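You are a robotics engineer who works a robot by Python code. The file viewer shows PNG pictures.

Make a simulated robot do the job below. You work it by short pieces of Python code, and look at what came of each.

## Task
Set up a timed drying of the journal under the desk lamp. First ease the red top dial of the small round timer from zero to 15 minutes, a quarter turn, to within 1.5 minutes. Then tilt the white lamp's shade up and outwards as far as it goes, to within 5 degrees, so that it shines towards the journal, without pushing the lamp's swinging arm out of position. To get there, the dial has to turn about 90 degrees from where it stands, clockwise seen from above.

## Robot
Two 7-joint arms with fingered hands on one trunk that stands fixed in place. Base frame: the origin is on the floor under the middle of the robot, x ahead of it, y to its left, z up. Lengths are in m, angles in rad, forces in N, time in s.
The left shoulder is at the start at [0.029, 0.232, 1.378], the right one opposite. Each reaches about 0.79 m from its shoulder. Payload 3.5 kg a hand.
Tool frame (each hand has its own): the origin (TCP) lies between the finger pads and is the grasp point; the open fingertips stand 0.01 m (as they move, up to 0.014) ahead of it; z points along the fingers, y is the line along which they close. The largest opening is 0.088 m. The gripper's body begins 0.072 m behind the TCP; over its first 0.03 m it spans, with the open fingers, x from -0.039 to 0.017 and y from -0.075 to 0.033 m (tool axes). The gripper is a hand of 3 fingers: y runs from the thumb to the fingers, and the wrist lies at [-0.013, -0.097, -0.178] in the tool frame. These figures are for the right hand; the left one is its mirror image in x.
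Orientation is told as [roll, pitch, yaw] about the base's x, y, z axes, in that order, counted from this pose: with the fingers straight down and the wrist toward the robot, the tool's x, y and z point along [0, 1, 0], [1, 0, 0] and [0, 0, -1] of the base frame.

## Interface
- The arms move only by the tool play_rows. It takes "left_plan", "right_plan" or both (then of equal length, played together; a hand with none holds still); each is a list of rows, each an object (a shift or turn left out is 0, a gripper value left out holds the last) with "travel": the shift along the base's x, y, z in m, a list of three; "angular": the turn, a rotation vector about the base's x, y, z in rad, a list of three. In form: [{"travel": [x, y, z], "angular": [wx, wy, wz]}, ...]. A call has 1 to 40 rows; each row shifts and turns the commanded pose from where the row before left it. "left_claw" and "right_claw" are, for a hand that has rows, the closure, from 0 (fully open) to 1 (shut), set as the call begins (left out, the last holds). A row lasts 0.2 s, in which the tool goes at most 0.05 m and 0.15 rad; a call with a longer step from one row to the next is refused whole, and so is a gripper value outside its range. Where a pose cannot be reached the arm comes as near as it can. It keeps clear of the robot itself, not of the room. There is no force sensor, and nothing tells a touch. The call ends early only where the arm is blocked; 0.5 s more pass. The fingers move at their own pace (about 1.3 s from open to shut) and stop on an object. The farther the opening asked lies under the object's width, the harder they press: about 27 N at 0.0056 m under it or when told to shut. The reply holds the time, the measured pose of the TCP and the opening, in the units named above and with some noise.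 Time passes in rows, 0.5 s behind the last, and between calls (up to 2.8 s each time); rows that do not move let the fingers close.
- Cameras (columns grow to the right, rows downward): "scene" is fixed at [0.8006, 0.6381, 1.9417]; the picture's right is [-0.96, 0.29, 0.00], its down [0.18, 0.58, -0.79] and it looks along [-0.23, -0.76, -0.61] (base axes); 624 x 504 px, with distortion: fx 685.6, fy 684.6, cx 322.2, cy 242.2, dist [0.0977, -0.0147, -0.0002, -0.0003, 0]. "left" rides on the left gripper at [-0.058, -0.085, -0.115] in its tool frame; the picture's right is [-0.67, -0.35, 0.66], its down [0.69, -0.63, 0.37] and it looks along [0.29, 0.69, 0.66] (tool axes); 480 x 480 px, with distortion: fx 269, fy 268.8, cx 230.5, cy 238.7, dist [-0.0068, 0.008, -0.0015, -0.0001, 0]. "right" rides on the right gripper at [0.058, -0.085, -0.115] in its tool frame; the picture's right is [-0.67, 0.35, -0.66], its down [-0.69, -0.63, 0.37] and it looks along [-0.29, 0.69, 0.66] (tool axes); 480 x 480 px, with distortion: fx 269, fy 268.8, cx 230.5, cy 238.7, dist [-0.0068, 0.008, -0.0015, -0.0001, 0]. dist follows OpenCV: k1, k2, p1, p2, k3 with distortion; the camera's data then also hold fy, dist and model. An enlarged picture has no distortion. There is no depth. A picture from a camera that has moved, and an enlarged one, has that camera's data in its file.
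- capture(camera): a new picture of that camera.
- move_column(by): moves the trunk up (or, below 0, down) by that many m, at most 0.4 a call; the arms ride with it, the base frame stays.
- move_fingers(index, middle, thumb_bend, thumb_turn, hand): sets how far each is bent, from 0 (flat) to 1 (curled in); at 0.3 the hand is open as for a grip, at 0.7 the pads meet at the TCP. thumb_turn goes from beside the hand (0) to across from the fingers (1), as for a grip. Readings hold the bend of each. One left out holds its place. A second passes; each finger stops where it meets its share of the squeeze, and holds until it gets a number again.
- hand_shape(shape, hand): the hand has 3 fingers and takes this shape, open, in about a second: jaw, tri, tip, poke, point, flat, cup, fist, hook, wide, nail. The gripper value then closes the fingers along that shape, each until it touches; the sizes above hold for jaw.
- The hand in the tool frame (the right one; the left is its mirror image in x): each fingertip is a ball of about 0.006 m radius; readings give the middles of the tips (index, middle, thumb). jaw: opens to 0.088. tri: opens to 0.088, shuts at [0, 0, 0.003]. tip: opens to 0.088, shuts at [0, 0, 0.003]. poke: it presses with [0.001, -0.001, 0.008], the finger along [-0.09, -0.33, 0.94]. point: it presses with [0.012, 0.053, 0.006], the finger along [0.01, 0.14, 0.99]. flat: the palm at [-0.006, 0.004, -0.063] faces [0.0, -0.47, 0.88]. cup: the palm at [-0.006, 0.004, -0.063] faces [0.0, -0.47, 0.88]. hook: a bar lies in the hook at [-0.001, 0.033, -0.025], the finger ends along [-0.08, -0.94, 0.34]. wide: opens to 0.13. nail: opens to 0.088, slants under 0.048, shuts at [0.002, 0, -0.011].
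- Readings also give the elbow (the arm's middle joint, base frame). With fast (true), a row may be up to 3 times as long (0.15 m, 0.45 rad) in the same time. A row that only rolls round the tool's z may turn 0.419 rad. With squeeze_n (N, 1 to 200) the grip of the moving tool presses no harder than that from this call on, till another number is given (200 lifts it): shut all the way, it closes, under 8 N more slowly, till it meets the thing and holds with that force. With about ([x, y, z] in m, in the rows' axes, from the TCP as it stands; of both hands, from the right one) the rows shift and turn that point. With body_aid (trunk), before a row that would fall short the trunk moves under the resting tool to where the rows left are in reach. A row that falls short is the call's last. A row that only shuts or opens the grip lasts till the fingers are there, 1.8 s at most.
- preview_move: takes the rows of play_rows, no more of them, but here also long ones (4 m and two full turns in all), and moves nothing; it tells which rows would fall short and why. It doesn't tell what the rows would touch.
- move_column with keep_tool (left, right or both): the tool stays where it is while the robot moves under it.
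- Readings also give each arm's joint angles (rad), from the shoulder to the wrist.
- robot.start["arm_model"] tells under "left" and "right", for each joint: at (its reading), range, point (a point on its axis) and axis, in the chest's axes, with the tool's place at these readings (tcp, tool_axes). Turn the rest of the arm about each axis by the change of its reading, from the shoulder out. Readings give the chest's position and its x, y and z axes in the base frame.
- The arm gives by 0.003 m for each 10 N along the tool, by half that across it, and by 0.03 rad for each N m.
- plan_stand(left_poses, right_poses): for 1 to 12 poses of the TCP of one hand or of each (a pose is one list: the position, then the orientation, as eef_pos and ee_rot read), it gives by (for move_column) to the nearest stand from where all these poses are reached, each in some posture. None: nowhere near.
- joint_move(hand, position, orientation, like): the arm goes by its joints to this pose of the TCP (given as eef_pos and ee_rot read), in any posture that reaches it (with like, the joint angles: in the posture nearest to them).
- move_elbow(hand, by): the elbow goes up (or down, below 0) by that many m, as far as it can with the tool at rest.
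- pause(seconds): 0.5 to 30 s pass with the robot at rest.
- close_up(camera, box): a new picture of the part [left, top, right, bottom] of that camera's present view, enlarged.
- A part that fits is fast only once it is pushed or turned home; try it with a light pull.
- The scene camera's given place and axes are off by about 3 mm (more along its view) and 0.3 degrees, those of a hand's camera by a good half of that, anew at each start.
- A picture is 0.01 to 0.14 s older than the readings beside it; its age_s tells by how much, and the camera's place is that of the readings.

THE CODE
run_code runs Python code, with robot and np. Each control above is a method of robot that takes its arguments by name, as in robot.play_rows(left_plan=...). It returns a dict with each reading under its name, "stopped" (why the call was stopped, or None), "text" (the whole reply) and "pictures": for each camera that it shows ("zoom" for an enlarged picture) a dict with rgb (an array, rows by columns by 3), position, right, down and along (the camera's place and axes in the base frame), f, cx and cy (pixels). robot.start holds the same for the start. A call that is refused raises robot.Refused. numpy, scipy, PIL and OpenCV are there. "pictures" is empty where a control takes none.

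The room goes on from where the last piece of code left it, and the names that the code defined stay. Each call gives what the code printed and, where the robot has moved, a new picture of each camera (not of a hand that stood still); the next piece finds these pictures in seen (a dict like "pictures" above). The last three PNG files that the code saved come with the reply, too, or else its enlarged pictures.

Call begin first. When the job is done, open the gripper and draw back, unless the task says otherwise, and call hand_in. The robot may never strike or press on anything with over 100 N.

Request:
begin()

```text
The code runs in /workdir/runs/start0.
t: 0.0
left_eef_pos: [0.476, 0.0409, 1.4288]
left_ee_rot: [-0.002, -0.001, -0.001]
left_grip_width: 0.0877
left_shape: jaw
left_bend: [0.3, 0.3, 0.3, 0.97]
left_fingertips: [[-0.0047, 0.0492, 0.0029], [0.0092, 0.0499, 0.0033], [-0.0004, -0.0511, 0.001]]
left_joint angles: [1.958, 0.796, -1.173, 1.587, 2.1, -1.988, 1.869]
left_elbow: [0.2813, 0.3124, 1.5208]
right_eef_pos: [0.3312, -0.3467, 1.3593]
right_ee_rot: [0.001, -0.001, 0.002]
right_grip_width: 0.0878
right_shape: jaw
right_bend: [0.3, 0.3, 0.3, 0.97]
right_fingertips: [[0.0054, 0.0491, 0.0014], [-0.0093, 0.0508, 0.003], [0.0003, -0.0497, 0.0013]]
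right_joint angles: [0.084, 1.742, 0.567, 2.227, 2.229, -1.792, 1.323]
right_elbow: [0.0407, -0.5325, 1.4219]
trunk travel left (down, up): [-0.425, 0.03]
chest position: [-0.0268, -0.0015, 1.3509]
chest axes: [[1.0, 0.0, -0.0045], [0.0, 1.0, 0.0012], [0.0045, -0.0012, 1.0]]
at 0 s; pictures: scene, right, left
```

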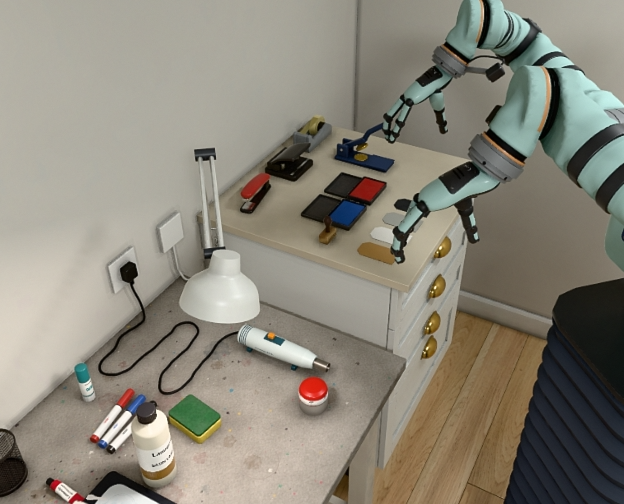

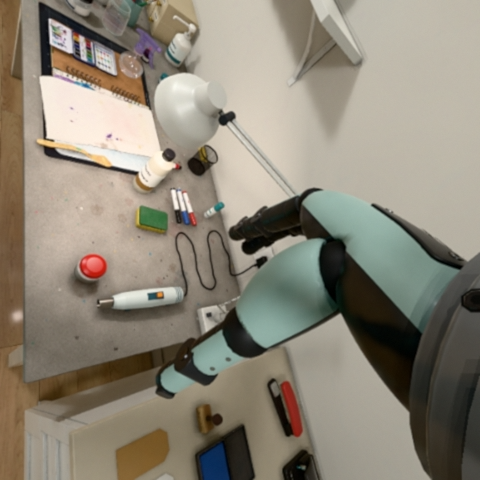

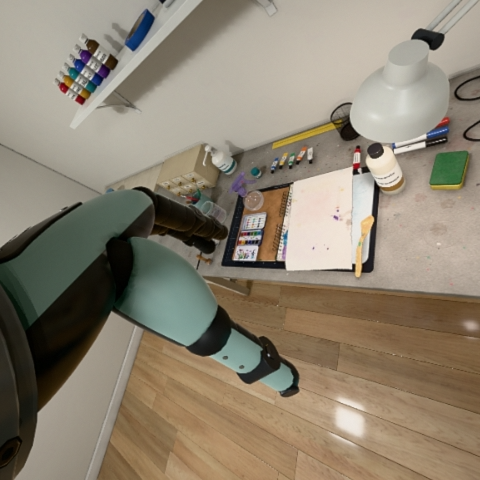

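```python
import numpy as np, cv2
from PIL import Image
print(robot.start.keys())
for k,v in robot.start['pictures'].items():
    print(k,{a:(b if a!='rgb' else b.shape) for a,b in v.items()})
print(robot.start['arm_model'])
z1=robot.close_up(camera='scene',box=[270,350,360,430])
z2=robot.close_up(camera='scene',box=[130,130,310,340])
print({a:(b if a!='rgb' else b.shape) for a,b in z1['pictures']['zoom'].items()})
```

```text
dict_keys(['stopped', 'text', 't', 'left_eef_pos', 'left_ee_rot', 'left_grip_width', 'left_shape', 'left_bend', 'left_fingertips', 'left_joint angles', 'left_elbow', 'right_eef_pos', 'right_ee_rot', 'right_grip_width', 'right_shape', 'right_bend', 'right_fingertips', 'right_joint angles', 'right_elbow', 'trunk travel left (down, up)', 'chest position', 'chest axes', 'pictures', 'arm_model'])
scene {'position': array([0.8006, 0.6381, 1.9417]), 'right': array([-0.9564,  0.2922,  0.    ]), 'down': array([ 0.1784,  0.5841, -0.7918]), 'along': array([-0.2314, -0.7573, -0.6107]), 'f': 685.6, 'cx': 322.2, 'cy': 242.2, 'fy': 684.6, 'dist': array([ 0.0977, -0.0147, -0.0002, -0.0003,  0.    ]), 'model': 'radial', 'age_s': 0.063, 'rgb': (504, 624, 3)}
right {'position': array([ 0.2453, -0.2878,  1.4765]), 'right': array([ 0.3485, -0.6702,  0.6553]), 'down': array([-0.6294, -0.6854, -0.3661]), 'along': array([ 0.6944, -0.2849, -0.6608]), 'f': 269.0, 'cx': 230.5, 'cy': 238.7, 'fy': 268.8, 'dist': array([-0.0068,  0.008 , -0.0015, -0.0001,  0.    ]), 'model': 'radial', 'age_s': 0.032, 'rgb': (480, 480, 3)}
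left {'position': array([ 0.3919, -0.0162,  1.5444]), 'right': array([-0.3491, -0.6707, -0.6544]), 'down': array([-0.6301,  0.685 , -0.3659]), 'along': array([ 0.6936,  0.2846, -0.6618]), 'f': 269.0, 'cx': 230.5, 'cy': 238.7, 'fy': 268.8, 'dist': array([-0.0068,  0.008 , -0.0015, -0.0001,  0.    ]), 'model': 'radial', 'age_s': 0.024, 'rgb': (480, 480, 3)}
{'left': {'at': [1.95878, 0.79552, -1.17269, 1.58703, 2.09893, -1.98723, 1.8696], 'range': [[-1.15192, 2.96706], [-0.40143, 2.56563], [-2.56563, 2.56563], [0.03491, 2.51327], [-2.86234, 2.86234], [-2.86234, 2.86234], [-3.00197, 3.00197]], 'point': [[0.038, 0.1747, 0.001], [0.0564, 0.234, 0.0272], [0.1299, 0.2662, 0.0686], [0.3088, 0.3145, 0.1731], [0.3549, 0.2388, 0.2098], [0.4026, 0.057, 0.2595], [0.4359, 0.0569, 0.2158]], 'axis': [[0.0004, -0.9557, -0.2943], [-0.3797, -0.2725, 0.8841], [-0.8136, -0.3564, -0.4593], [0.5207, -0.0953, -0.8484], [-0.2453, 0.9352, -0.2556], [-0.9615, 0.2541, -0.1043], [-0.6061, 0.0015, 0.7954]], 'slides': [False, False, False, False, False, False, False], 'tcp': [0.5004, 0.044, 0.0822], 'tool_axes': [[-0.0007, 1.0, -0.0023], [1.0, 0.0007, 0.0054], [0.0054, -0.0023, -1.0]]}, 'right': {'at': [0.0836, 1.74254, 0.5681, 2.22774, 2.22931, -1.79315, 1.32331], 'range': [[-1.15192, 2.96706], [-0.40143, 2.56563], [-2.56563, 2.56563], [0.03491, 2.51327], [-2.86234, 2.86234], [-2.86234, 2.86234], [-3.00197, 3.00197]], 'point': [[0.038, -0.1713, 0.0014], [0.0396, -0.2387, 0.0016], [0.0406, -0.3277, 0.0171], [0.0657, -0.5321, 0.0707], [0.1369, -0.4894, 0.1188], [0.258, -0.3551, 0.1901], [0.2913, -0.3551, 0.1464]], 'axis': [[-0.0004, -0.955, 0.2967], [-0.9964, -0.0248, -0.0813], [0.0104, -0.985, 0.1725], [-0.6071, 0.1308, 0.7837], [0.6228, 0.6909, 0.3671], [0.9712, -0.2107, 0.1114], [0.6061, -0.0009, -0.7954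]], 'slides': [False, False, False, False, False, False, False], 'tcp': [0.3558, -0.3426, 0.0128], 'tool_axes': [[-0.0013, 1.0, -0.0021], [1.0, 0.0013, 0.0053], [0.0053, -0.0021, -1.0]]}}
{'position': array([0.8006, 0.6381, 1.9417]), 'right': array([-0.9564,  0.2922,  0.    ]), 'down': array([ 0.1784,  0.5841, -0.7918]), 'along': array([-0.2314, -0.7573, -0.6107]), 'f': 4360.6, 'cx': 357.6, 'cy': -684.9, 'age_s': 0.063, 'rgb': (503, 624, 3)}
at 0 s; pictures: 002_zoom.png, 003_zoom.png
```

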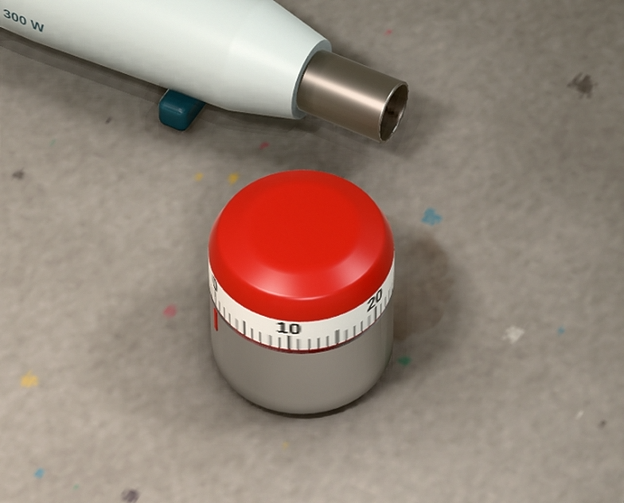

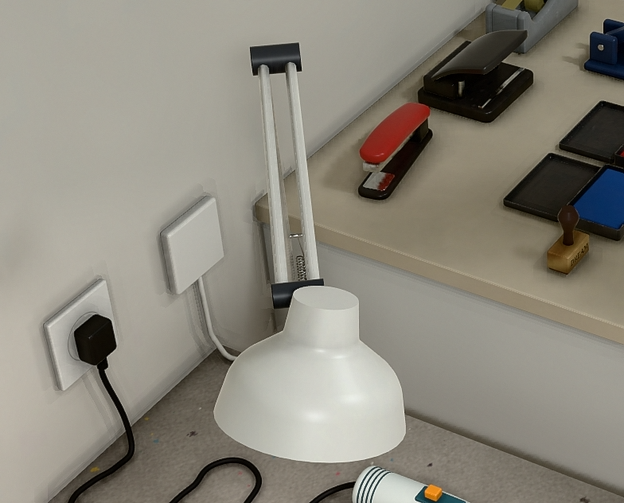

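```python
from scipy.spatial.transform import Rotation as Rot
def ray(p,u,v):
    K=np.array([[p['f'],0,p['cx']],[0,p.get('fy',p['f']),p['cy']],[0,0,1]])
    d=p.get('dist',None)
    if d is None: x,y=(u-p['cx'])/p['f'],(v-p['cy'])/p.get('fy',p['f'])
    else: x,y=cv2.undistortPoints(np.array([[[u,v]]],float),K,np.array(d,float))[0,0]
    r=x*np.array(p['right'])+y*np.array(p['down'])+np.array(p['along'])
    return np.array(p['position'],float),r/np.linalg.norm(r)
def tri(*obs):
    A=np.zeros((3,3));b=np.zeros(3);rs=[]
    for p,u,v in obs:
        o,r=ray(p,u,v);M=np.eye(3)-np.outer(r,r);A+=M;b+=M@o;rs.append((o,r))
    X=np.linalg.solve(A,b)
    return X,[float(np.linalg.norm(np.cross(X-o,r))) for o,r in rs]
def onz(p,u,v,z):
    o,r=ray(p,u,v);return o+r*(z-o[2])/r[2]
def proj(p,X):
    X=np.atleast_2d(X)-p['position']
    c=np.stack([X@p['right'],X@p['down'],X@p['along']],1)
    K=np.array([[p['f'],0,p['cx']],[0,p.get('fy',p['f']),p['cy']],[0,0,1]])
    d=p.get('dist',np.zeros(5))
    return cv2.projectPoints(c,np.zeros(3),np.zeros(3),K,np.array(d,float))[0][:,0]
np.set_printoptions(precision=4,suppress=True)
S0=robot.start['pictures']
print('timer top',tri((S0['scene'],313.5,386),(S0['right'],94,266)))
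print('shade top',tri((S0['scene'],225.5,255),(S0['right'],217,95),(S0['left'],409,53)))
zs1=z1['pictures']['zoom'];zs2=z2['pictures']['zoom']
zr1=robot.close_up(camera='right',box=[50,225,140,315])['pictures']['zoom']
zr2=robot.close_up(camera='right',box=[140,55,320,235])['pictures']['zoom']
zl1=robot.close_up(camera='left',box=[320,0,480,160])['pictures']['zoom']
```

```text
timer top (array([ 0.5365, -0.2957,  0.8092]), [0.002225025175494105, 0.002225025175494254])
shade top (array([ 0.6994, -0.2341,  1.2523]), [0.0033256457799948963, 0.002364711868223488, 0.002004885788404151])
at 0 s; pictures: 004_zoom.png, 005_zoom.png, 006_zoom.png
```

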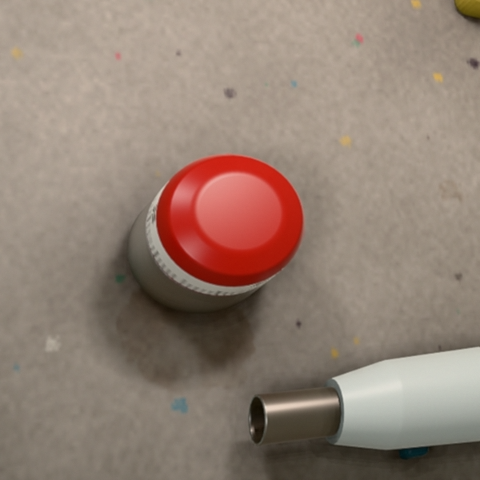

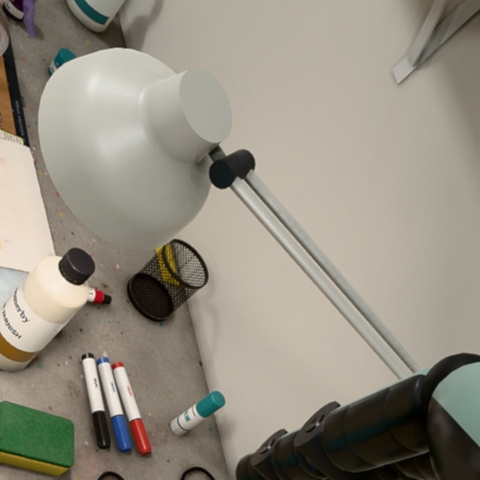

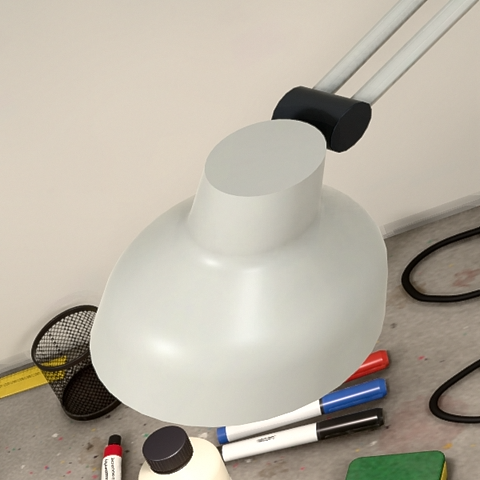

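```python
for a,b in [((431,216),(180,405)),((514,334),(52,344)),((405,360),(120,278)),((129,494),(230,93)),((29,380),(346,141)),((234,178),(335,353))]:
    print(tri((zs1,*a),(zr1,*b)))
print('top',tri((zs1,303,226),(zr1,238,210)))
print('shade top',tri((zs2,326,298),(zr2,206,106),(zl1,265,157)))
print(robot.plan_stand(right_poses=[[0.537,-0.296,0.80,0,0,0],[0.537,-0.296,0.80,0,0,0.8],[0.537,-0.296,0.80,0,0,-0.8]]))
```

```text
(array([ 0.4782, -0.3374,  0.7491]), [0.003084824316696572, 0.0030848243166965877])
(array([ 0.4668, -0.2791,  0.7489]), [0.0029057923230677665, 0.0029057923230677283])
(array([ 0.5063, -0.2788,  0.7499]), [0.0030683438982103176, 0.0030683438982104082])
(array([ 0.6103, -0.2515,  0.7512]), [0.002655520605449753, 0.002655520605449648])
(array([ 0.6312, -0.308 ,  0.7506]), [0.0032559845262450024, 0.00325598452624465])
(array([ 0.5404, -0.3752,  0.7494]), [0.003719648977553642, 0.0037196489775535154])
top (array([ 0.5378, -0.2936,  0.8134]), [0.0031615774779865193, 0.003161577477986383])
shade top (array([ 0.6984, -0.2338,  1.2536]), [0.003933546545379848, 0.0028323182227530676, 0.002831645445093351])
{'stopped': None, 'text': 'by: -0.2', 'by': -0.2, 'pictures': {}}
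at 0 s; pictures: scene
```

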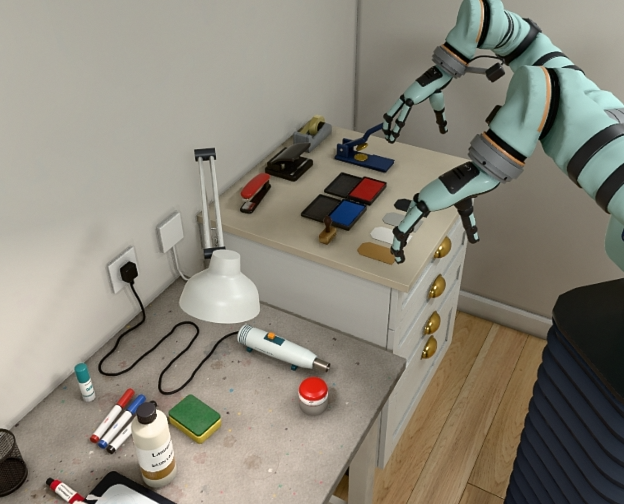

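```python
def circ(c,r,n=(0,0,1),N=100):
    n=np.array(n,float);n/=np.linalg.norm(n)
    a=np.cross(n,[1,0,0.01]);a/=np.linalg.norm(a);b=np.cross(n,a)
    t=np.linspace(0,2*np.pi,N)[:,None]
    return np.array(c)+r*(np.cos(t)*a+np.sin(t)*b)
def draw(p,curves,name=None,scale=1):
    im=np.ascontiguousarray(p['rgb']).copy()
    if scale!=1: im=cv2.resize(im,None,fx=scale,fy=scale,interpolation=cv2.INTER_CUBIC)
    cols=[(0,255,0),(0,0,255),(255,255,0),(255,0,255),(0,255,255),(255,128,0)]
    for i,c in enumerate(curves):
        q=(proj(p,c)+0.5)*scale-0.5
        if len(q)==1: cv2.circle(im,tuple(int(round(x)) for x in q[0]),3,cols[i%6],1)
        else: cv2.polylines(im,[np.round(q*16).astype(np.int32)],False,cols[i%6],1,cv2.LINE_AA,4)
    if name: Image.fromarray(im).save(name)
    return im
for p,uv,nm in [(zs1,(303,226),'a.png'),(zr1,(238,210),'b.png')]:
    c=onz(p,*uv,0.8134);print(c)
    draw(p,[circ([c[0],c[1],z],r) for z,r in [(0.8134,0.016),(0.795,0.031),(0.783,0.031),(0.753,0.029)]],nm,1.5)
print('mark',onz(zs1,216,312,0.781))
```

```text
[ 0.5358 -0.2908  0.8134]
[ 0.5406 -0.2955  0.8134]
mark [ 0.5667 -0.2903  0.781 ]
at 0 s; pictures: a.png, b.png
```

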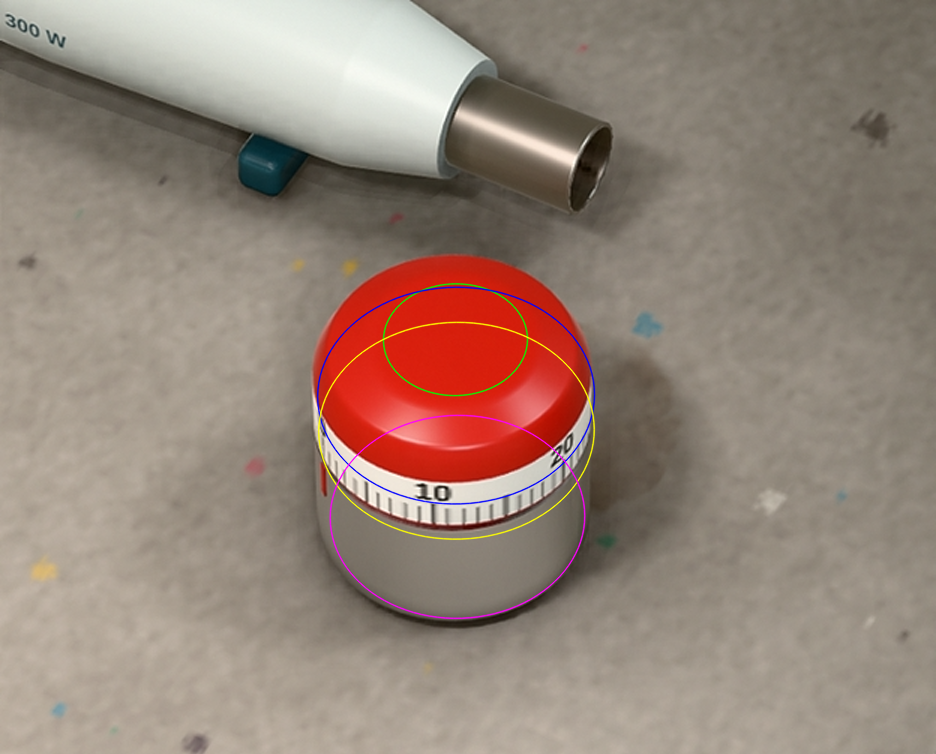

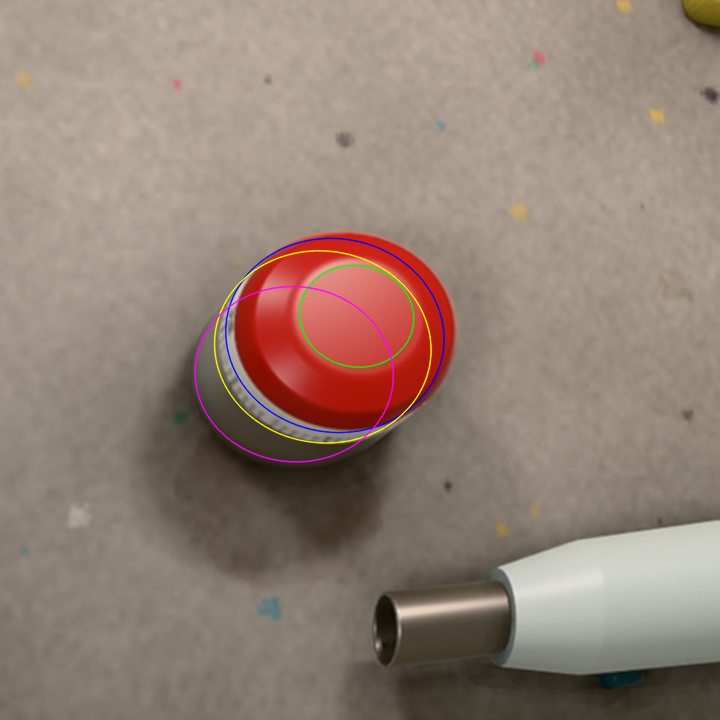

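```python
print('cab corner',tri((S0['scene'],408,290),(S0['right'],72,433)))
print('stamp',tri((S0['scene'],328,222),(S0['right'],217,419)))
print('table corner',onz(S0['scene'],405,360,0.75),onz(S0['right'],24,382,0.75))
print('bottle cap',tri((zr2,78,264),(zl1,167,443)))
print('nozzle',tri((zs1,395,112),(zr1,258,420)))
def st(r):
    print('stopped',r['stopped'],'t',r.get('t'))
    for k in ['left_eef_pos','left_ee_rot','left_grip_width','right_eef_pos','right_ee_rot','right_grip_width','left_joint angles','right_joint angles','left_elbow','right_elbow','chest position']:
        if k in r: print(' ',k,r[k])
r=robot.move_column(by=-0.22);print(r['text'])
```

```text
cab corner (array([ 0.2566, -0.4649,  0.8652]), [0.00452878580186579, 0.004528785801865824])
stamp (array([ 0.385 , -0.6871,  0.9406]), [0.0065110490311708165, 0.006511049031170767])
table corner [ 0.2963 -0.3551  0.75  ] [ 0.2932 -0.3607  0.75  ]
bottle cap (array([ 0.8783, -0.224 ,  0.9374]), [0.0018196805183229461, 0.0018196805183226638])
nozzle (array([ 0.4837, -0.3651,  0.7763]), [0.003817329606925847, 0.0038173296069257427])
t: 3.4
left_eef_pos: [0.4751, 0.0404, 1.2111]
left_ee_rot: [-0.002, -0.002, 0.001]
left_grip_width: 0.0877
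left_shape: jaw
left_bend: [0.3, 0.3, 0.3, 0.97]
left_fingertips: [[-0.0047, 0.0492, 0.0029], [0.0092, 0.0499, 0.0033], [-0.0004, -0.0511, 0.001]]
left_joint angles: [2.37, 0.942, -1.433, 1.758, 2.227, -1.822, 1.909]
left_elbow: [0.2892, 0.3276, 1.3486]
right_eef_pos: [0.3292, -0.3453, 1.1404]
right_ee_rot: [0.002, -0.003, 0.002]
right_grip_width: 0.0879
right_shape: jaw
right_bend: [0.3, 0.3, 0.3, 0.97]
right_fingertips: [[0.0054, 0.0491, 0.0014], [-0.0093, 0.0508, 0.003], [0.0003, -0.0497, 0.0013]]
right_joint angles: [-0.117, 1.635, 1.101, 2.32, 2.414, -2.028, 1.466]
right_elbow: [0.0717, -0.5415, 1.1645]
trunk travel left (down, up): [-0.205, 0.25]
chest position: [0.0208, -0.0021, 1.128]
chest axes: [[0.9863, 0.0001, -0.1651], [0.0, 1.0, 0.001], [0.1651, -0.001, 0.9863]]
at 3 s; pictures: scene, right, left
```

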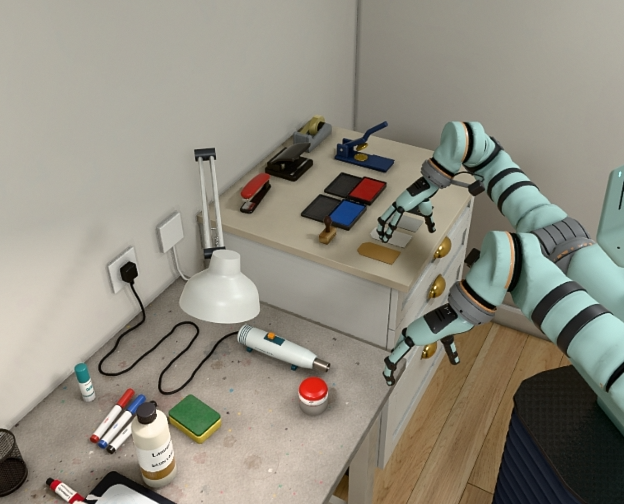

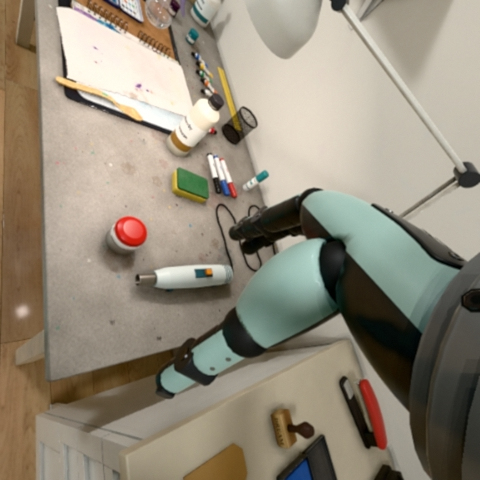

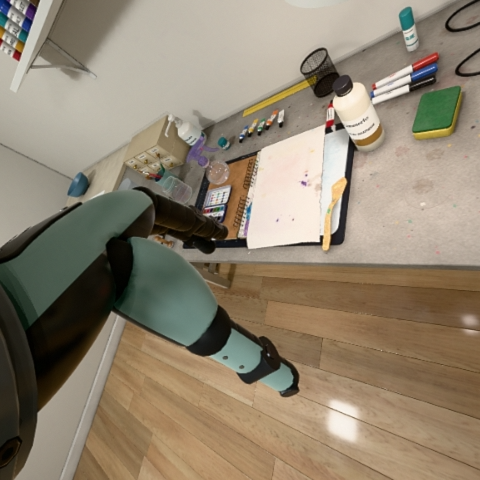

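```python
S1=dict(seen)
zr3=robot.close_up(camera='right',box=[235,0,375,140])['pictures']['zoom']
zr4=robot.close_up(camera='right',box=[380,130,480,230])['pictures']['zoom']
zr5=robot.close_up(camera='right',box=[88,195,168,275])['pictures']['zoom']
```

```text
at 3 s; pictures: 011_zoom.png, 012_zoom.png, 013_zoom.png
```

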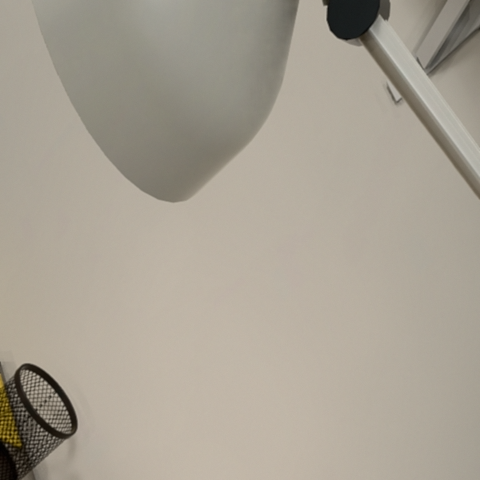

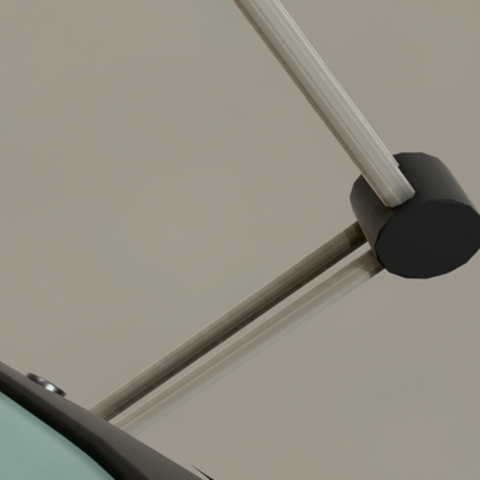

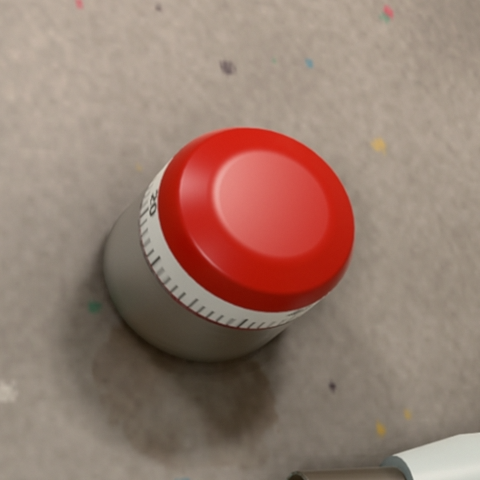

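```python
R0=np.array([[0,1,0],[1,0,0],[0,0,-1]],float).T
def Rof(rpy): return Rot.from_euler('xyz',rpy).as_matrix()@R0
def rpyof(R): return Rot.from_matrix(R@R0.T).as_euler('xyz')
last=r
def pose(h): return np.array(last[h+'_eef_pos'],float),Rof(last[h+'_ee_rot'])
def rows(h,p=None,R=None,ds=0.03,da=0.1,n=None):
    p0,Ra=pose(h)
    d=np.zeros(3) if p is None else np.array(p)-p0
    w=np.zeros(3) if R is None else Rot.from_matrix(R@Ra.T).as_rotvec()
    if n is None: n=max(1,int(np.ceil(max(np.linalg.norm(d)/ds,np.linalg.norm(w)/da))))
    return [{'travel':(d/n).tolist(),'angular':(w/n).tolist()} for _ in range(n)]
def play(h,rw,claw=None,**kw):
    global last
    a={h+'_plan':rw}
    if claw is not None: a[h+'_claw']=claw
    last=robot.play_rows(**a,**kw)
    show(h);return last
def show(h):
    print('t',last['t'],'stopped',last['stopped'],h,'pos',last[h+'_eef_pos'],'rot',last[h+'_ee_rot'],'w',last[h+'_grip_width'],'\n   q',last[h+'_joint angles'],'elbow',last[h+'_elbow'])
def go(h,p=None,R=None,claw=None,ds=0.03,da=0.1,n=None,**kw):
    return play(h,rows(h,p,R,ds,da,n),claw,**kw)
def prev(h,rw,**kw):
    print(robot.preview_move(**{h+'_plan':rw},**kw)['text'])
Z={'travel':[0,0,0],'angular':[0,0,0]}
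print('top',tri((zr1,238,210),(zr5,272,203),(zs1,303,224)), tri((zr1,238,210),(zr5,272,203)))
rw=rows('right',[0.42,-0.32,0.96],Rof([0,0,0.4]))
prev('right',rw+[{'travel':[0.12,0.025,-0.08],'angular':[0,0,0.38]},{'travel':[0,0,-0.08],'angular':[0,0,0]},{'travel':[0,0,0],'angular':[0,0,-1.6]}])
go('right',[0.42,-0.32,0.96],Rof([0,0,0.4]))
```

```text
top (array([ 0.5385, -0.2944,  0.8155]), [0.0015064463994939182, 0.003046865647498167, 0.00453897224523703]) (array([ 0.5363, -0.2958,  0.8229]), [0.0004137915520034752, 0.00041379155200345385])
every row is in reach
right fingertips at the last pose, as now bent (base frame): [[0.577, -0.327, 0.799], [0.568, -0.337, 0.798], [0.506, -0.258, 0.8]]
t 5.8 stopped None right pos [0.4211, -0.3205, 0.9612] rot [-0.001, 0.001, 0.398] w 0.0879 
   q [0.182, 1.477, 0.124, 2.271, 1.721, -1.335, 0.757] elbow [0.1065, -0.54, 1.0937]
at 6 s; pictures: scene, right
```

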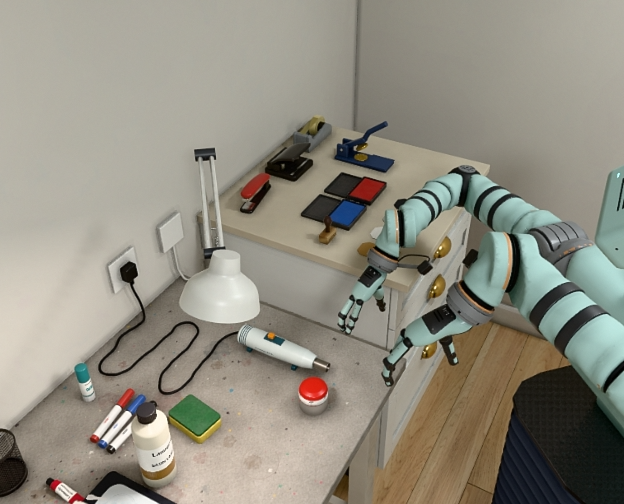

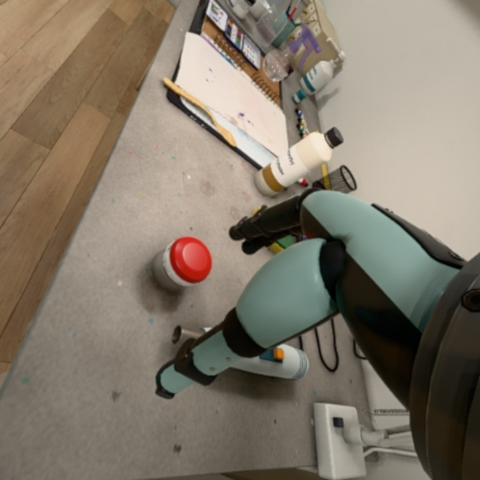

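```python
S2=dict(seen)
zr6=robot.close_up(camera='right',box=[135,215,230,310])['pictures']['zoom']
go('right',[0.537,-0.295,0.875],Rof([0,0,0.78]))
p=robot.capture(camera='right')['pictures']['right']
u,v=proj(p,[0.537,-0.295,0.79])[0];print(u,v)
zr7=robot.close_up(camera='right',box=[int(u-70),int(v-70),int(u+70),int(v+70)])['pictures']['zoom']
```

```text
t 7.3 stopped None right pos [0.5359, -0.2948, 0.874] rot [0.0, 0.004, 0.78] w 0.0879 
   q [0.651, 1.052, -0.316, 1.719, 1.744, -1.407, 0.091] elbow [0.2134, -0.4776, 1.0014]
149.56071779225226 316.8187756825512
at 7 s; pictures: scene, right, 017_zoom.png, 020_zoom.png
```

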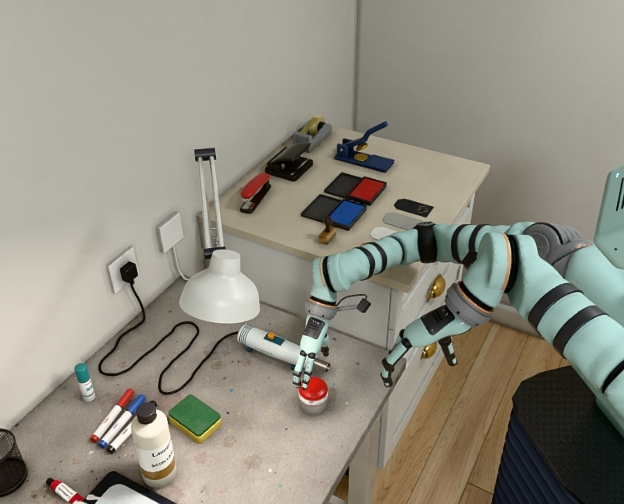

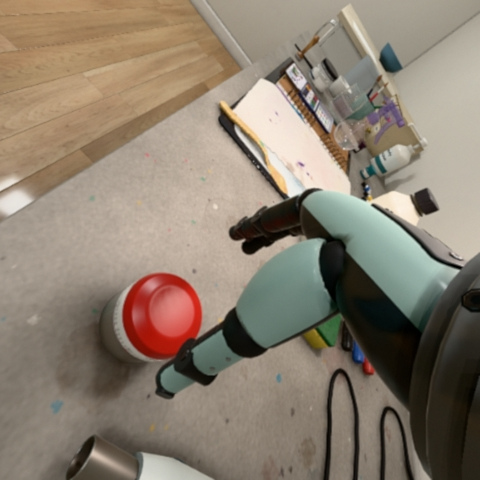

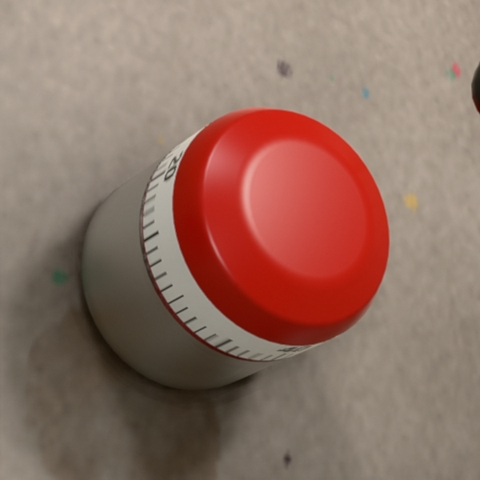

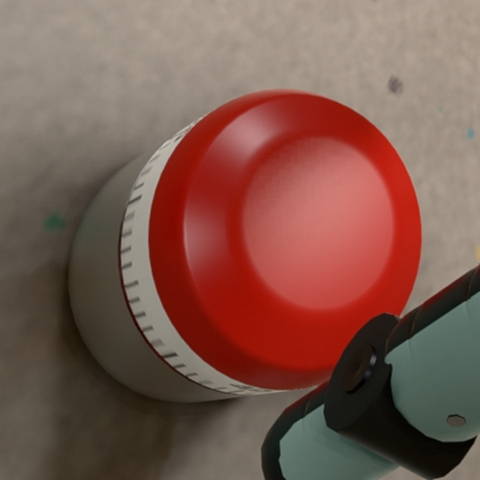

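```python
from scipy.optimize import least_squares
from scipy import ndimage as ndi
def redwhite(p):
    a=p['rgb'].astype(float);R,G,B=a[...,0],a[...,1],a[...,2]
    red=(R>1.8*G)&(R>70)
    red=ndi.binary_opening(red,iterations=3)
    lab,n=ndi.label(red);k=np.argmax(np.bincount(lab.ravel())[1:])+1;red=ndi.binary_fill_holes(lab==k)
    cs=cv2.findContours(red.astype(np.uint8),cv2.RETR_EXTERNAL,cv2.CHAIN_APPROX_NONE)[0]
    return max(cs,key=len)[:,0,:].astype(float)
man={'zr6':(zr6,[(190,142),(177,180),(173,214),(182,262),(213,305),(250,332),(290,344)]),}
def near(c,pts):
    return np.array([c[np.argmin(np.linalg.norm(c-np.array(q),axis=1))] for q in pts])
obs=[(zr6,near(redwhite(zr6),[(190,142),(177,180),(173,214),(182,262),(213,305),(250,332),(290,344)])),
     (zr7,near(redwhite(zr7),[(190,130),(163,175),(149,230),(160,295),(195,350),(240,380),(275,388)])),
     (zr5,near(redwhite(zr5),[(167,168),(159,205),(168,245),(200,284),(245,307),(290,310)])),
     (zr1,near(redwhite(zr1),[(163,192),(157,220),(170,255),(205,280),(240,286)]))]
def res(x,obs):
    out=[]
    for p,pts in obs:
        for u,v in pts:
            X=onz(p,u,v,x[2]);out.append(np.hypot(X[0]-x[0],X[1]-x[1])-x[3])
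    return np.array(out)
f=least_squares(res,[0.537,-0.295,0.8,0.031],args=(obs,));print(f.x,np.abs(f.fun).max())
c=f.x
for p,nm in [(zr6,'a.png'),(zr7,'b.png')]:
    draw(p,[circ([c[0],c[1],z],r) for z,r in [(c[2],c[3]),(c[2]-0.014,c[3]),(c[2]+0.016,0.018),(0.755,c[3])]],nm,1.5)
```

```text
[ 0.5382 -0.2969  0.8091  0.0305] 0.0011567864629544664
at 7 s; pictures: a.png, b.png
```

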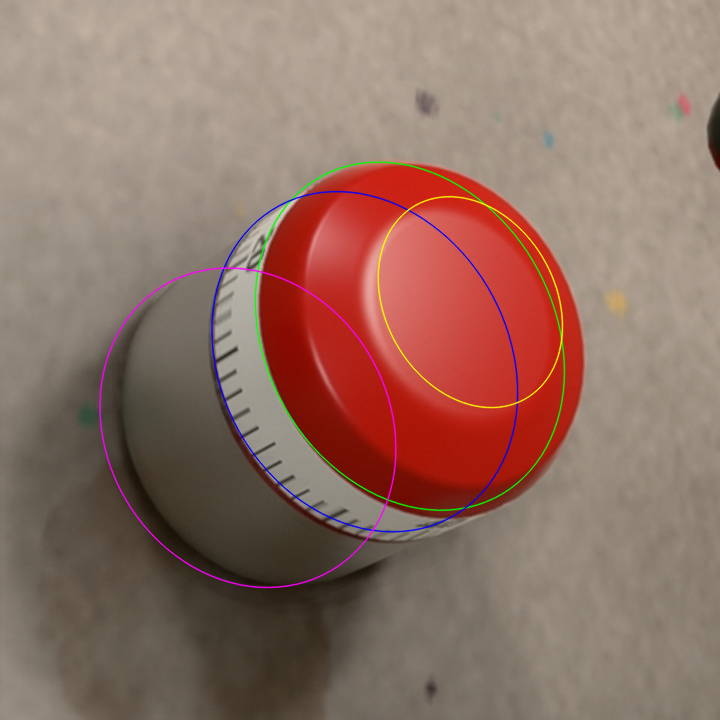

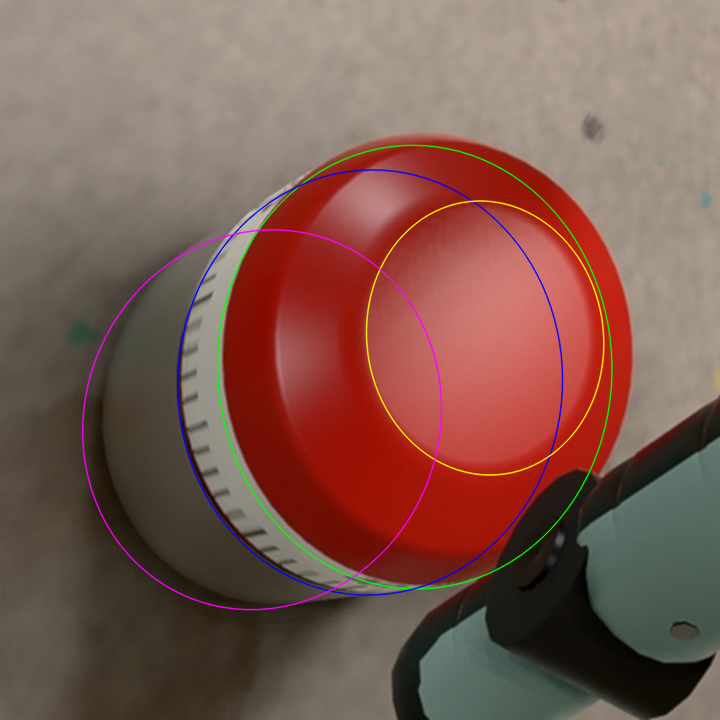

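```python
print(tri((zr1,230,93),(zr5,227,67),(zr6,284,68),(zr7,394,85)))
print(tri((zr1,120,278),(zr5,94,307),(zr6,59,276),(zr7,54,221)))
print(tri((zr1,238,210),(zr5,272,203),(zr6,308,207),(zr7,318,222)))
def tips(h):
    p,R=pose(h);return p+np.array(last[h+'_fingertips'])@R.T
zz=robot.close_up(camera='scene',box=[265,325,365,425])['pictures']['zoom']
draw(zz,[t[None] for t in tips('right')]+[circ([c[0],c[1],c[2]],c[3])],'a.png',1.5)
draw(seen['right'],[t[None] for t in tips('right')]+[circ([c[0],c[1],c[2]],c[3])],'b.png',1.5)
```

```text
(array([ 0.6071, -0.254 ,  0.7626]), [0.00046422500652363474, 0.0004874779694700184, 0.001085043892769683, 0.0006493606960883003])
(array([ 0.5064, -0.2811,  0.7594]), [0.0009385469022666746, 0.00048518928657026504, 0.0010981968557092407, 0.0013048090834396318])
(array([ 0.5365, -0.2964,  0.8234]), [0.0011015474308389138, 0.00041831768470768863, 0.0011950853613679924, 0.00050165396298286])
at 7 s; pictures: a.png, b.png
```

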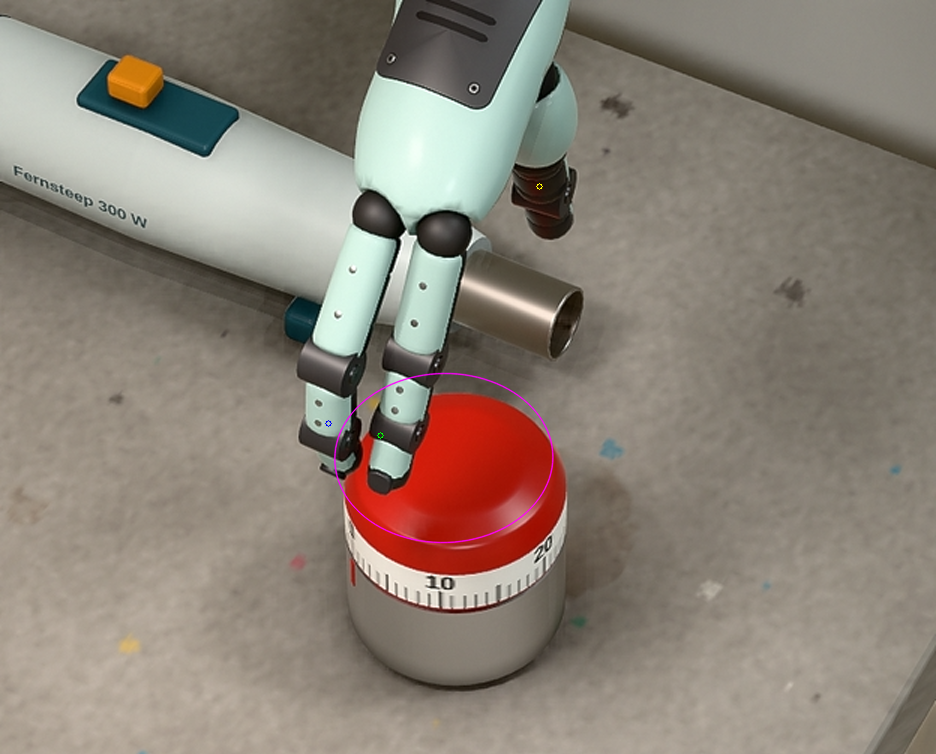

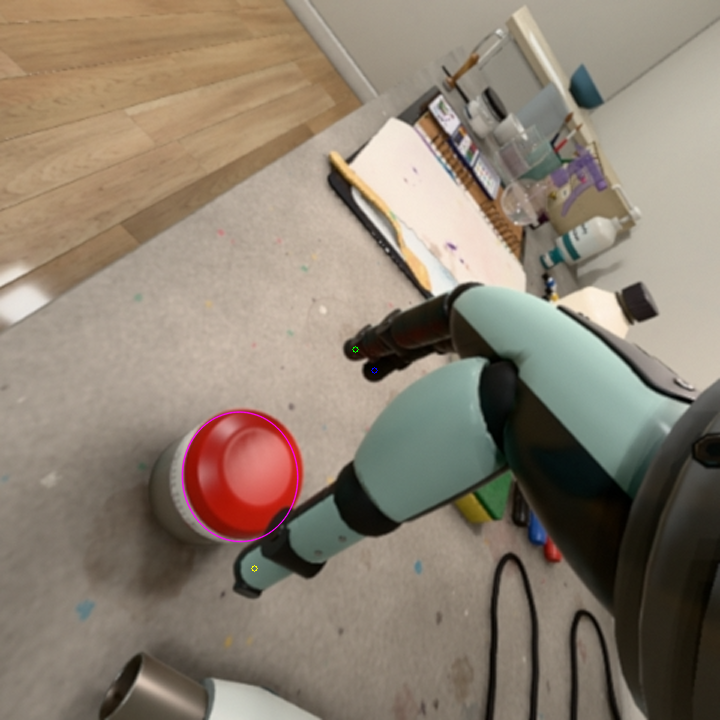

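```python
C=np.array([0.5378,-0.2967])
go('right',[C[0],C[1],0.845],Rof([0,0,0.78]),ds=0.015)
go('right',[C[0],C[1],0.811],Rof([0,0,0.78]),ds=0.01)
def look_timer():
    a=robot.close_up(camera='scene',box=[278,360,348,425])['pictures']['zoom']
    b=robot.close_up(camera='right',box=[110,190,290,410])['pictures']['zoom']
    return a,b
a0,b0=look_timer()
```

```text
t 8.8 stopped None right pos [0.5375, -0.2981, 0.8462] rot [0.002, -0.003, 0.78] w 0.0879 
   q [0.609, 1.011, -0.316, 1.674, 1.698, -1.351, 0.014] elbow [0.2047, -0.4745, 0.9868]
t 10.0 stopped None right pos [0.537, -0.2965, 0.811] rot [0.002, 0.002, 0.78] w 0.0879 
   q [0.581, 0.956, -0.34, 1.632, 1.632, -1.3, -0.042] elbow [0.2047, -0.4673, 0.9693]
at 10 s; pictures: scene, right, 025_zoom.png, 026_zoom.png
```

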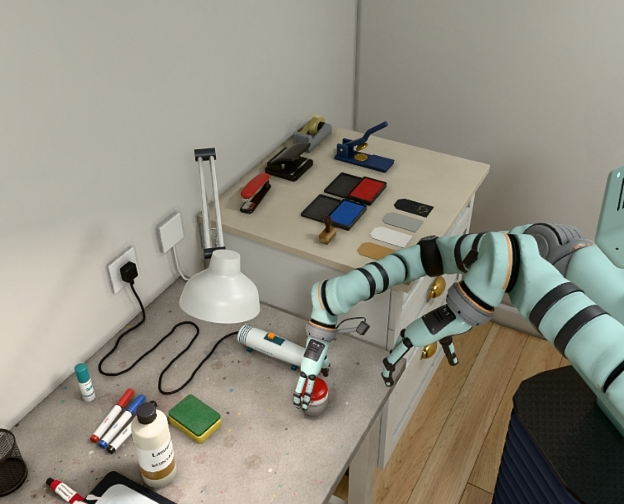

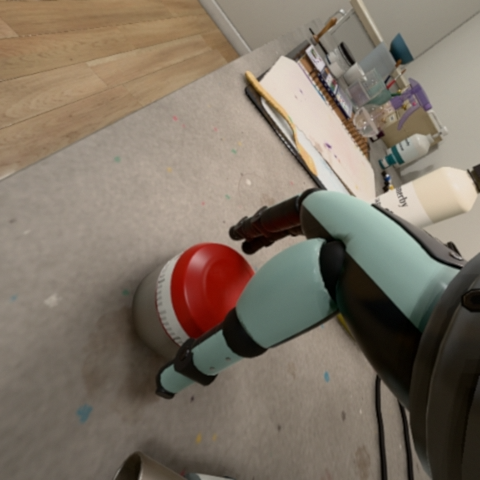

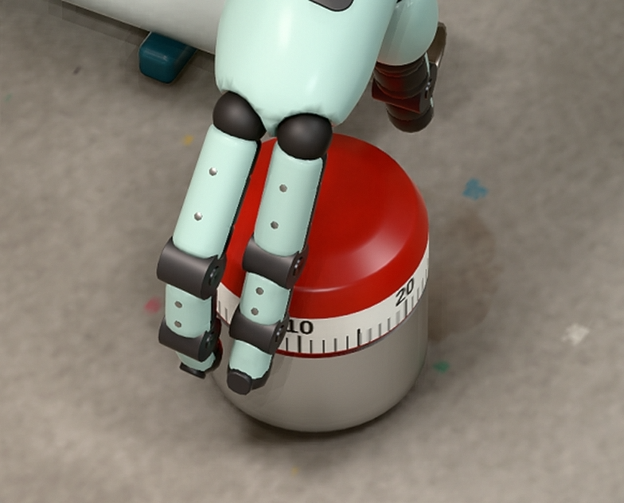

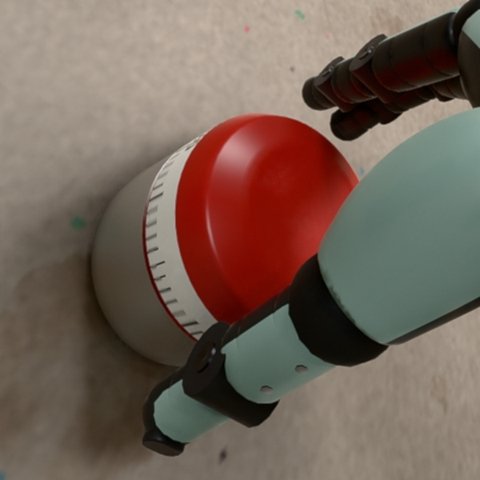

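```python
last=robot.move_elbow(hand='right',by=0.05);show('right')
go('right',[C[0],C[1],0.811],Rof([0,0,0.78]),n=1)
play('right',[Z]*2,claw=1.0,squeeze_n=7)
play('right',[Z]*3)
print(last['right_fingertips'],tips('right'))
a1,b1=look_timer()
```

```text
t 10.9 stopped None right pos [0.5371, -0.2967, 0.8112] rot [0.0, 0.002, 0.78] w 0.0879 
   q [0.693, 1.129, -0.614, 1.635, 1.702, -1.054, -0.066] elbow [0.2113, -0.4848, 1.0183]
t 11.5 stopped None right pos [0.5387, -0.2957, 0.8121] rot [0.0, 0.002, 0.78] w 0.0879 
   q [0.695, 1.127, -0.613, 1.635, 1.702, -1.058, -0.066] elbow [0.2113, -0.4848, 1.0183]
t 13.3 stopped None right pos [0.5395, -0.2959, 0.8112] rot [0.0, 0.002, 0.78] w 0.0558 
   q [0.695, 1.127, -0.613, 1.634, 1.703, -1.058, -0.068] elbow [0.2113, -0.4848, 1.0183]
t 14.0 stopped None right pos [0.5396, -0.2959, 0.8112] rot [0.0, 0.002, 0.78] w 0.0558 
   q [0.695, 1.127, -0.613, 1.634, 1.703, -1.058, -0.068] elbow [0.2113, -0.4848, 1.0183]
[[0.0049, 0.0341, 0.0027], [-0.0086, 0.0345, 0.0043], [0.0003, -0.0353, 0.0022]] [[ 0.5604 -0.2684  0.8084]
 [ 0.5702 -0.2778  0.8068]
 [ 0.5143 -0.3205  0.8091]]
at 14 s; pictures: scene, right, 032_zoom.png, 033_zoom.png
```

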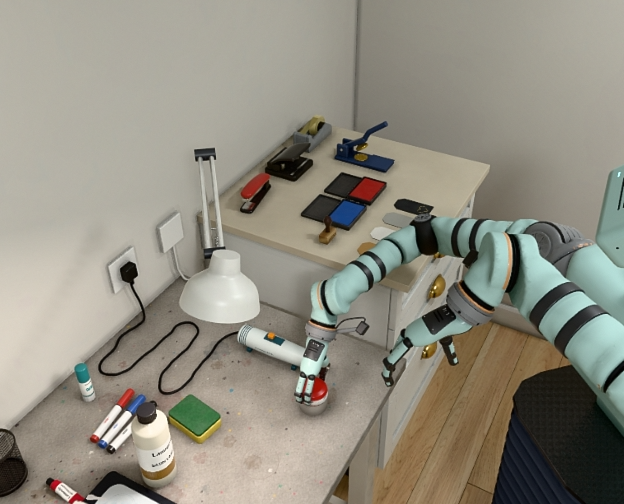

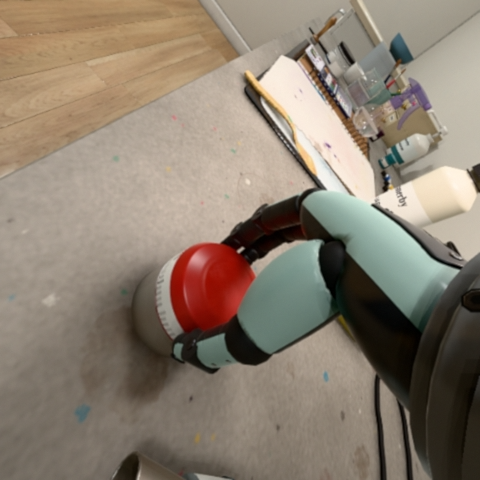

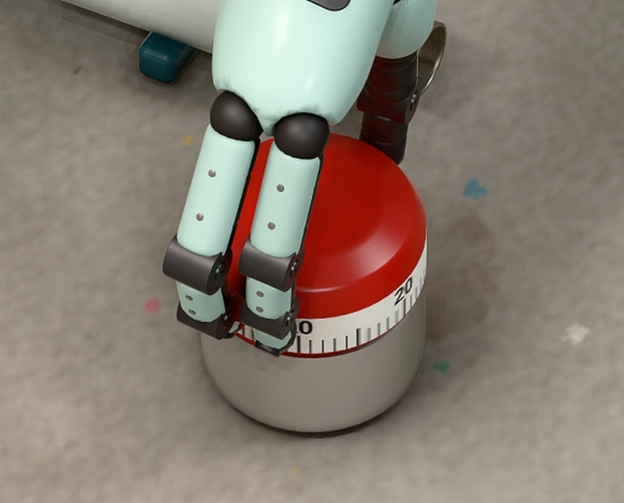

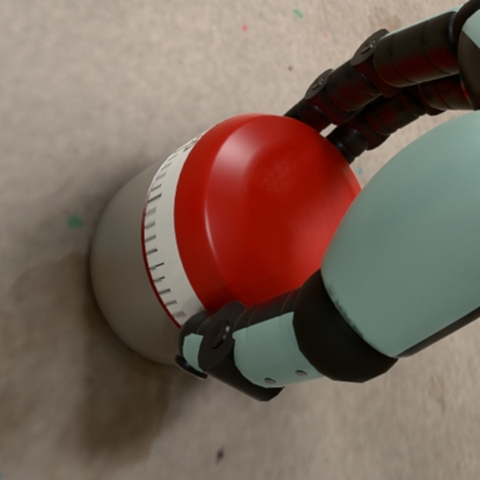

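```python
play('right',[{'travel':[-0.0005,-0.0003,-0.0006],'angular':[0,0,0]}]*2,claw=1.0,squeeze_n=12)
play('right',[{'travel':[0,0,0],'angular':[0,0,-np.radians(3)]}]*5)
a2,b2=look_timer()
```

```text
t 14.6 stopped None right pos [0.5396, -0.2957, 0.8107] rot [0.0, 0.0, 0.78] w 0.055 
   q [0.693, 1.126, -0.613, 1.63, 1.703, -1.056, -0.073] elbow [0.2124, -0.4849, 1.0168]
t 15.9 stopped None right pos [0.5393, -0.2957, 0.8116] rot [0.002, -0.002, 0.52] w 0.054 
   q [0.663, 1.147, -0.623, 1.737, 1.424, -1.009, 0.356] elbow [0.204, -0.4851, 1.0185]
at 16 s; pictures: scene, right, 037_zoom.png, 038_zoom.png
```

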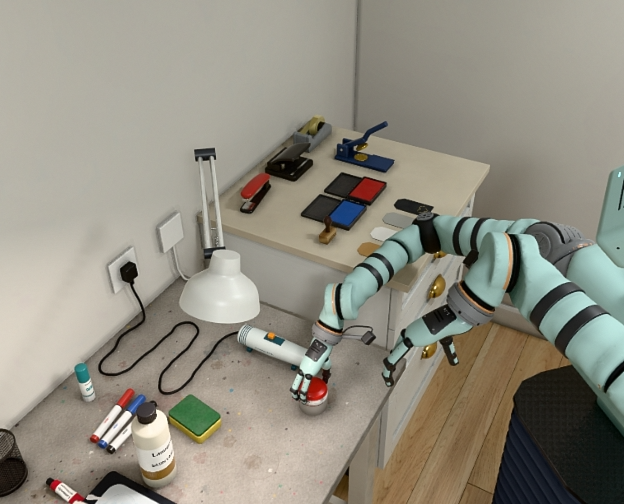

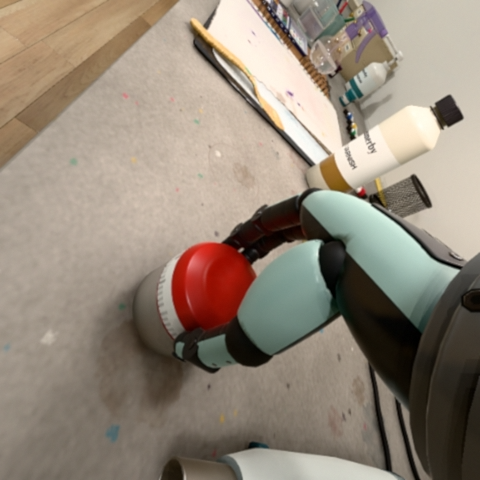

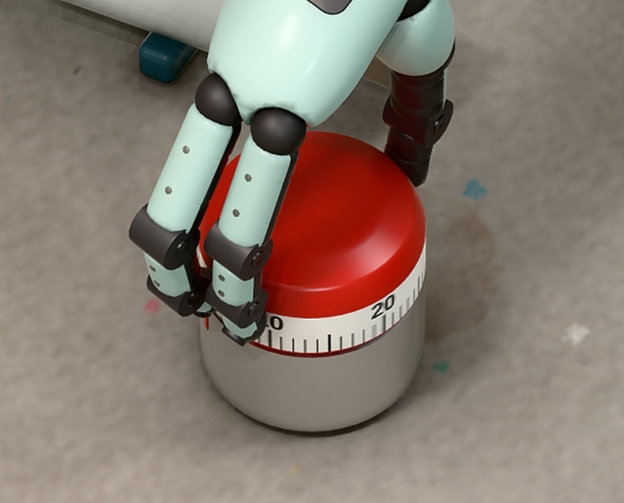

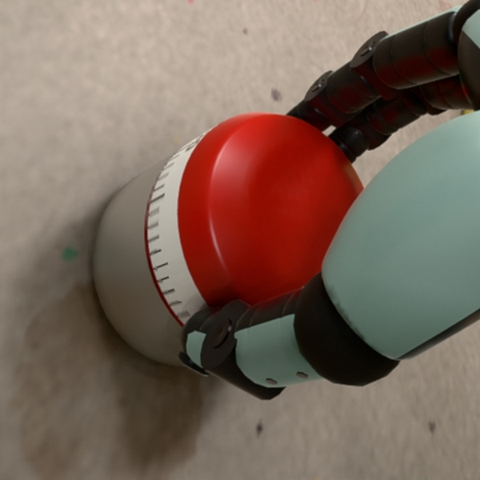

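```python
play('right',[{'travel':[0,0,0],'angular':[0,0,-np.radians(4.5)]}]*10)
a3,b3=look_timer()
```

```text
t 18.3 stopped None right pos [0.5382, -0.2956, 0.8102] rot [0.0, 0.0, -0.261] w 0.0549 
   q [0.66, 1.002, -0.609, 1.883, 0.991, -1.573, 1.557] elbow [0.2182, -0.4647, 0.986]
at 18 s; pictures: scene, right, 041_zoom.png, 042_zoom.png
```

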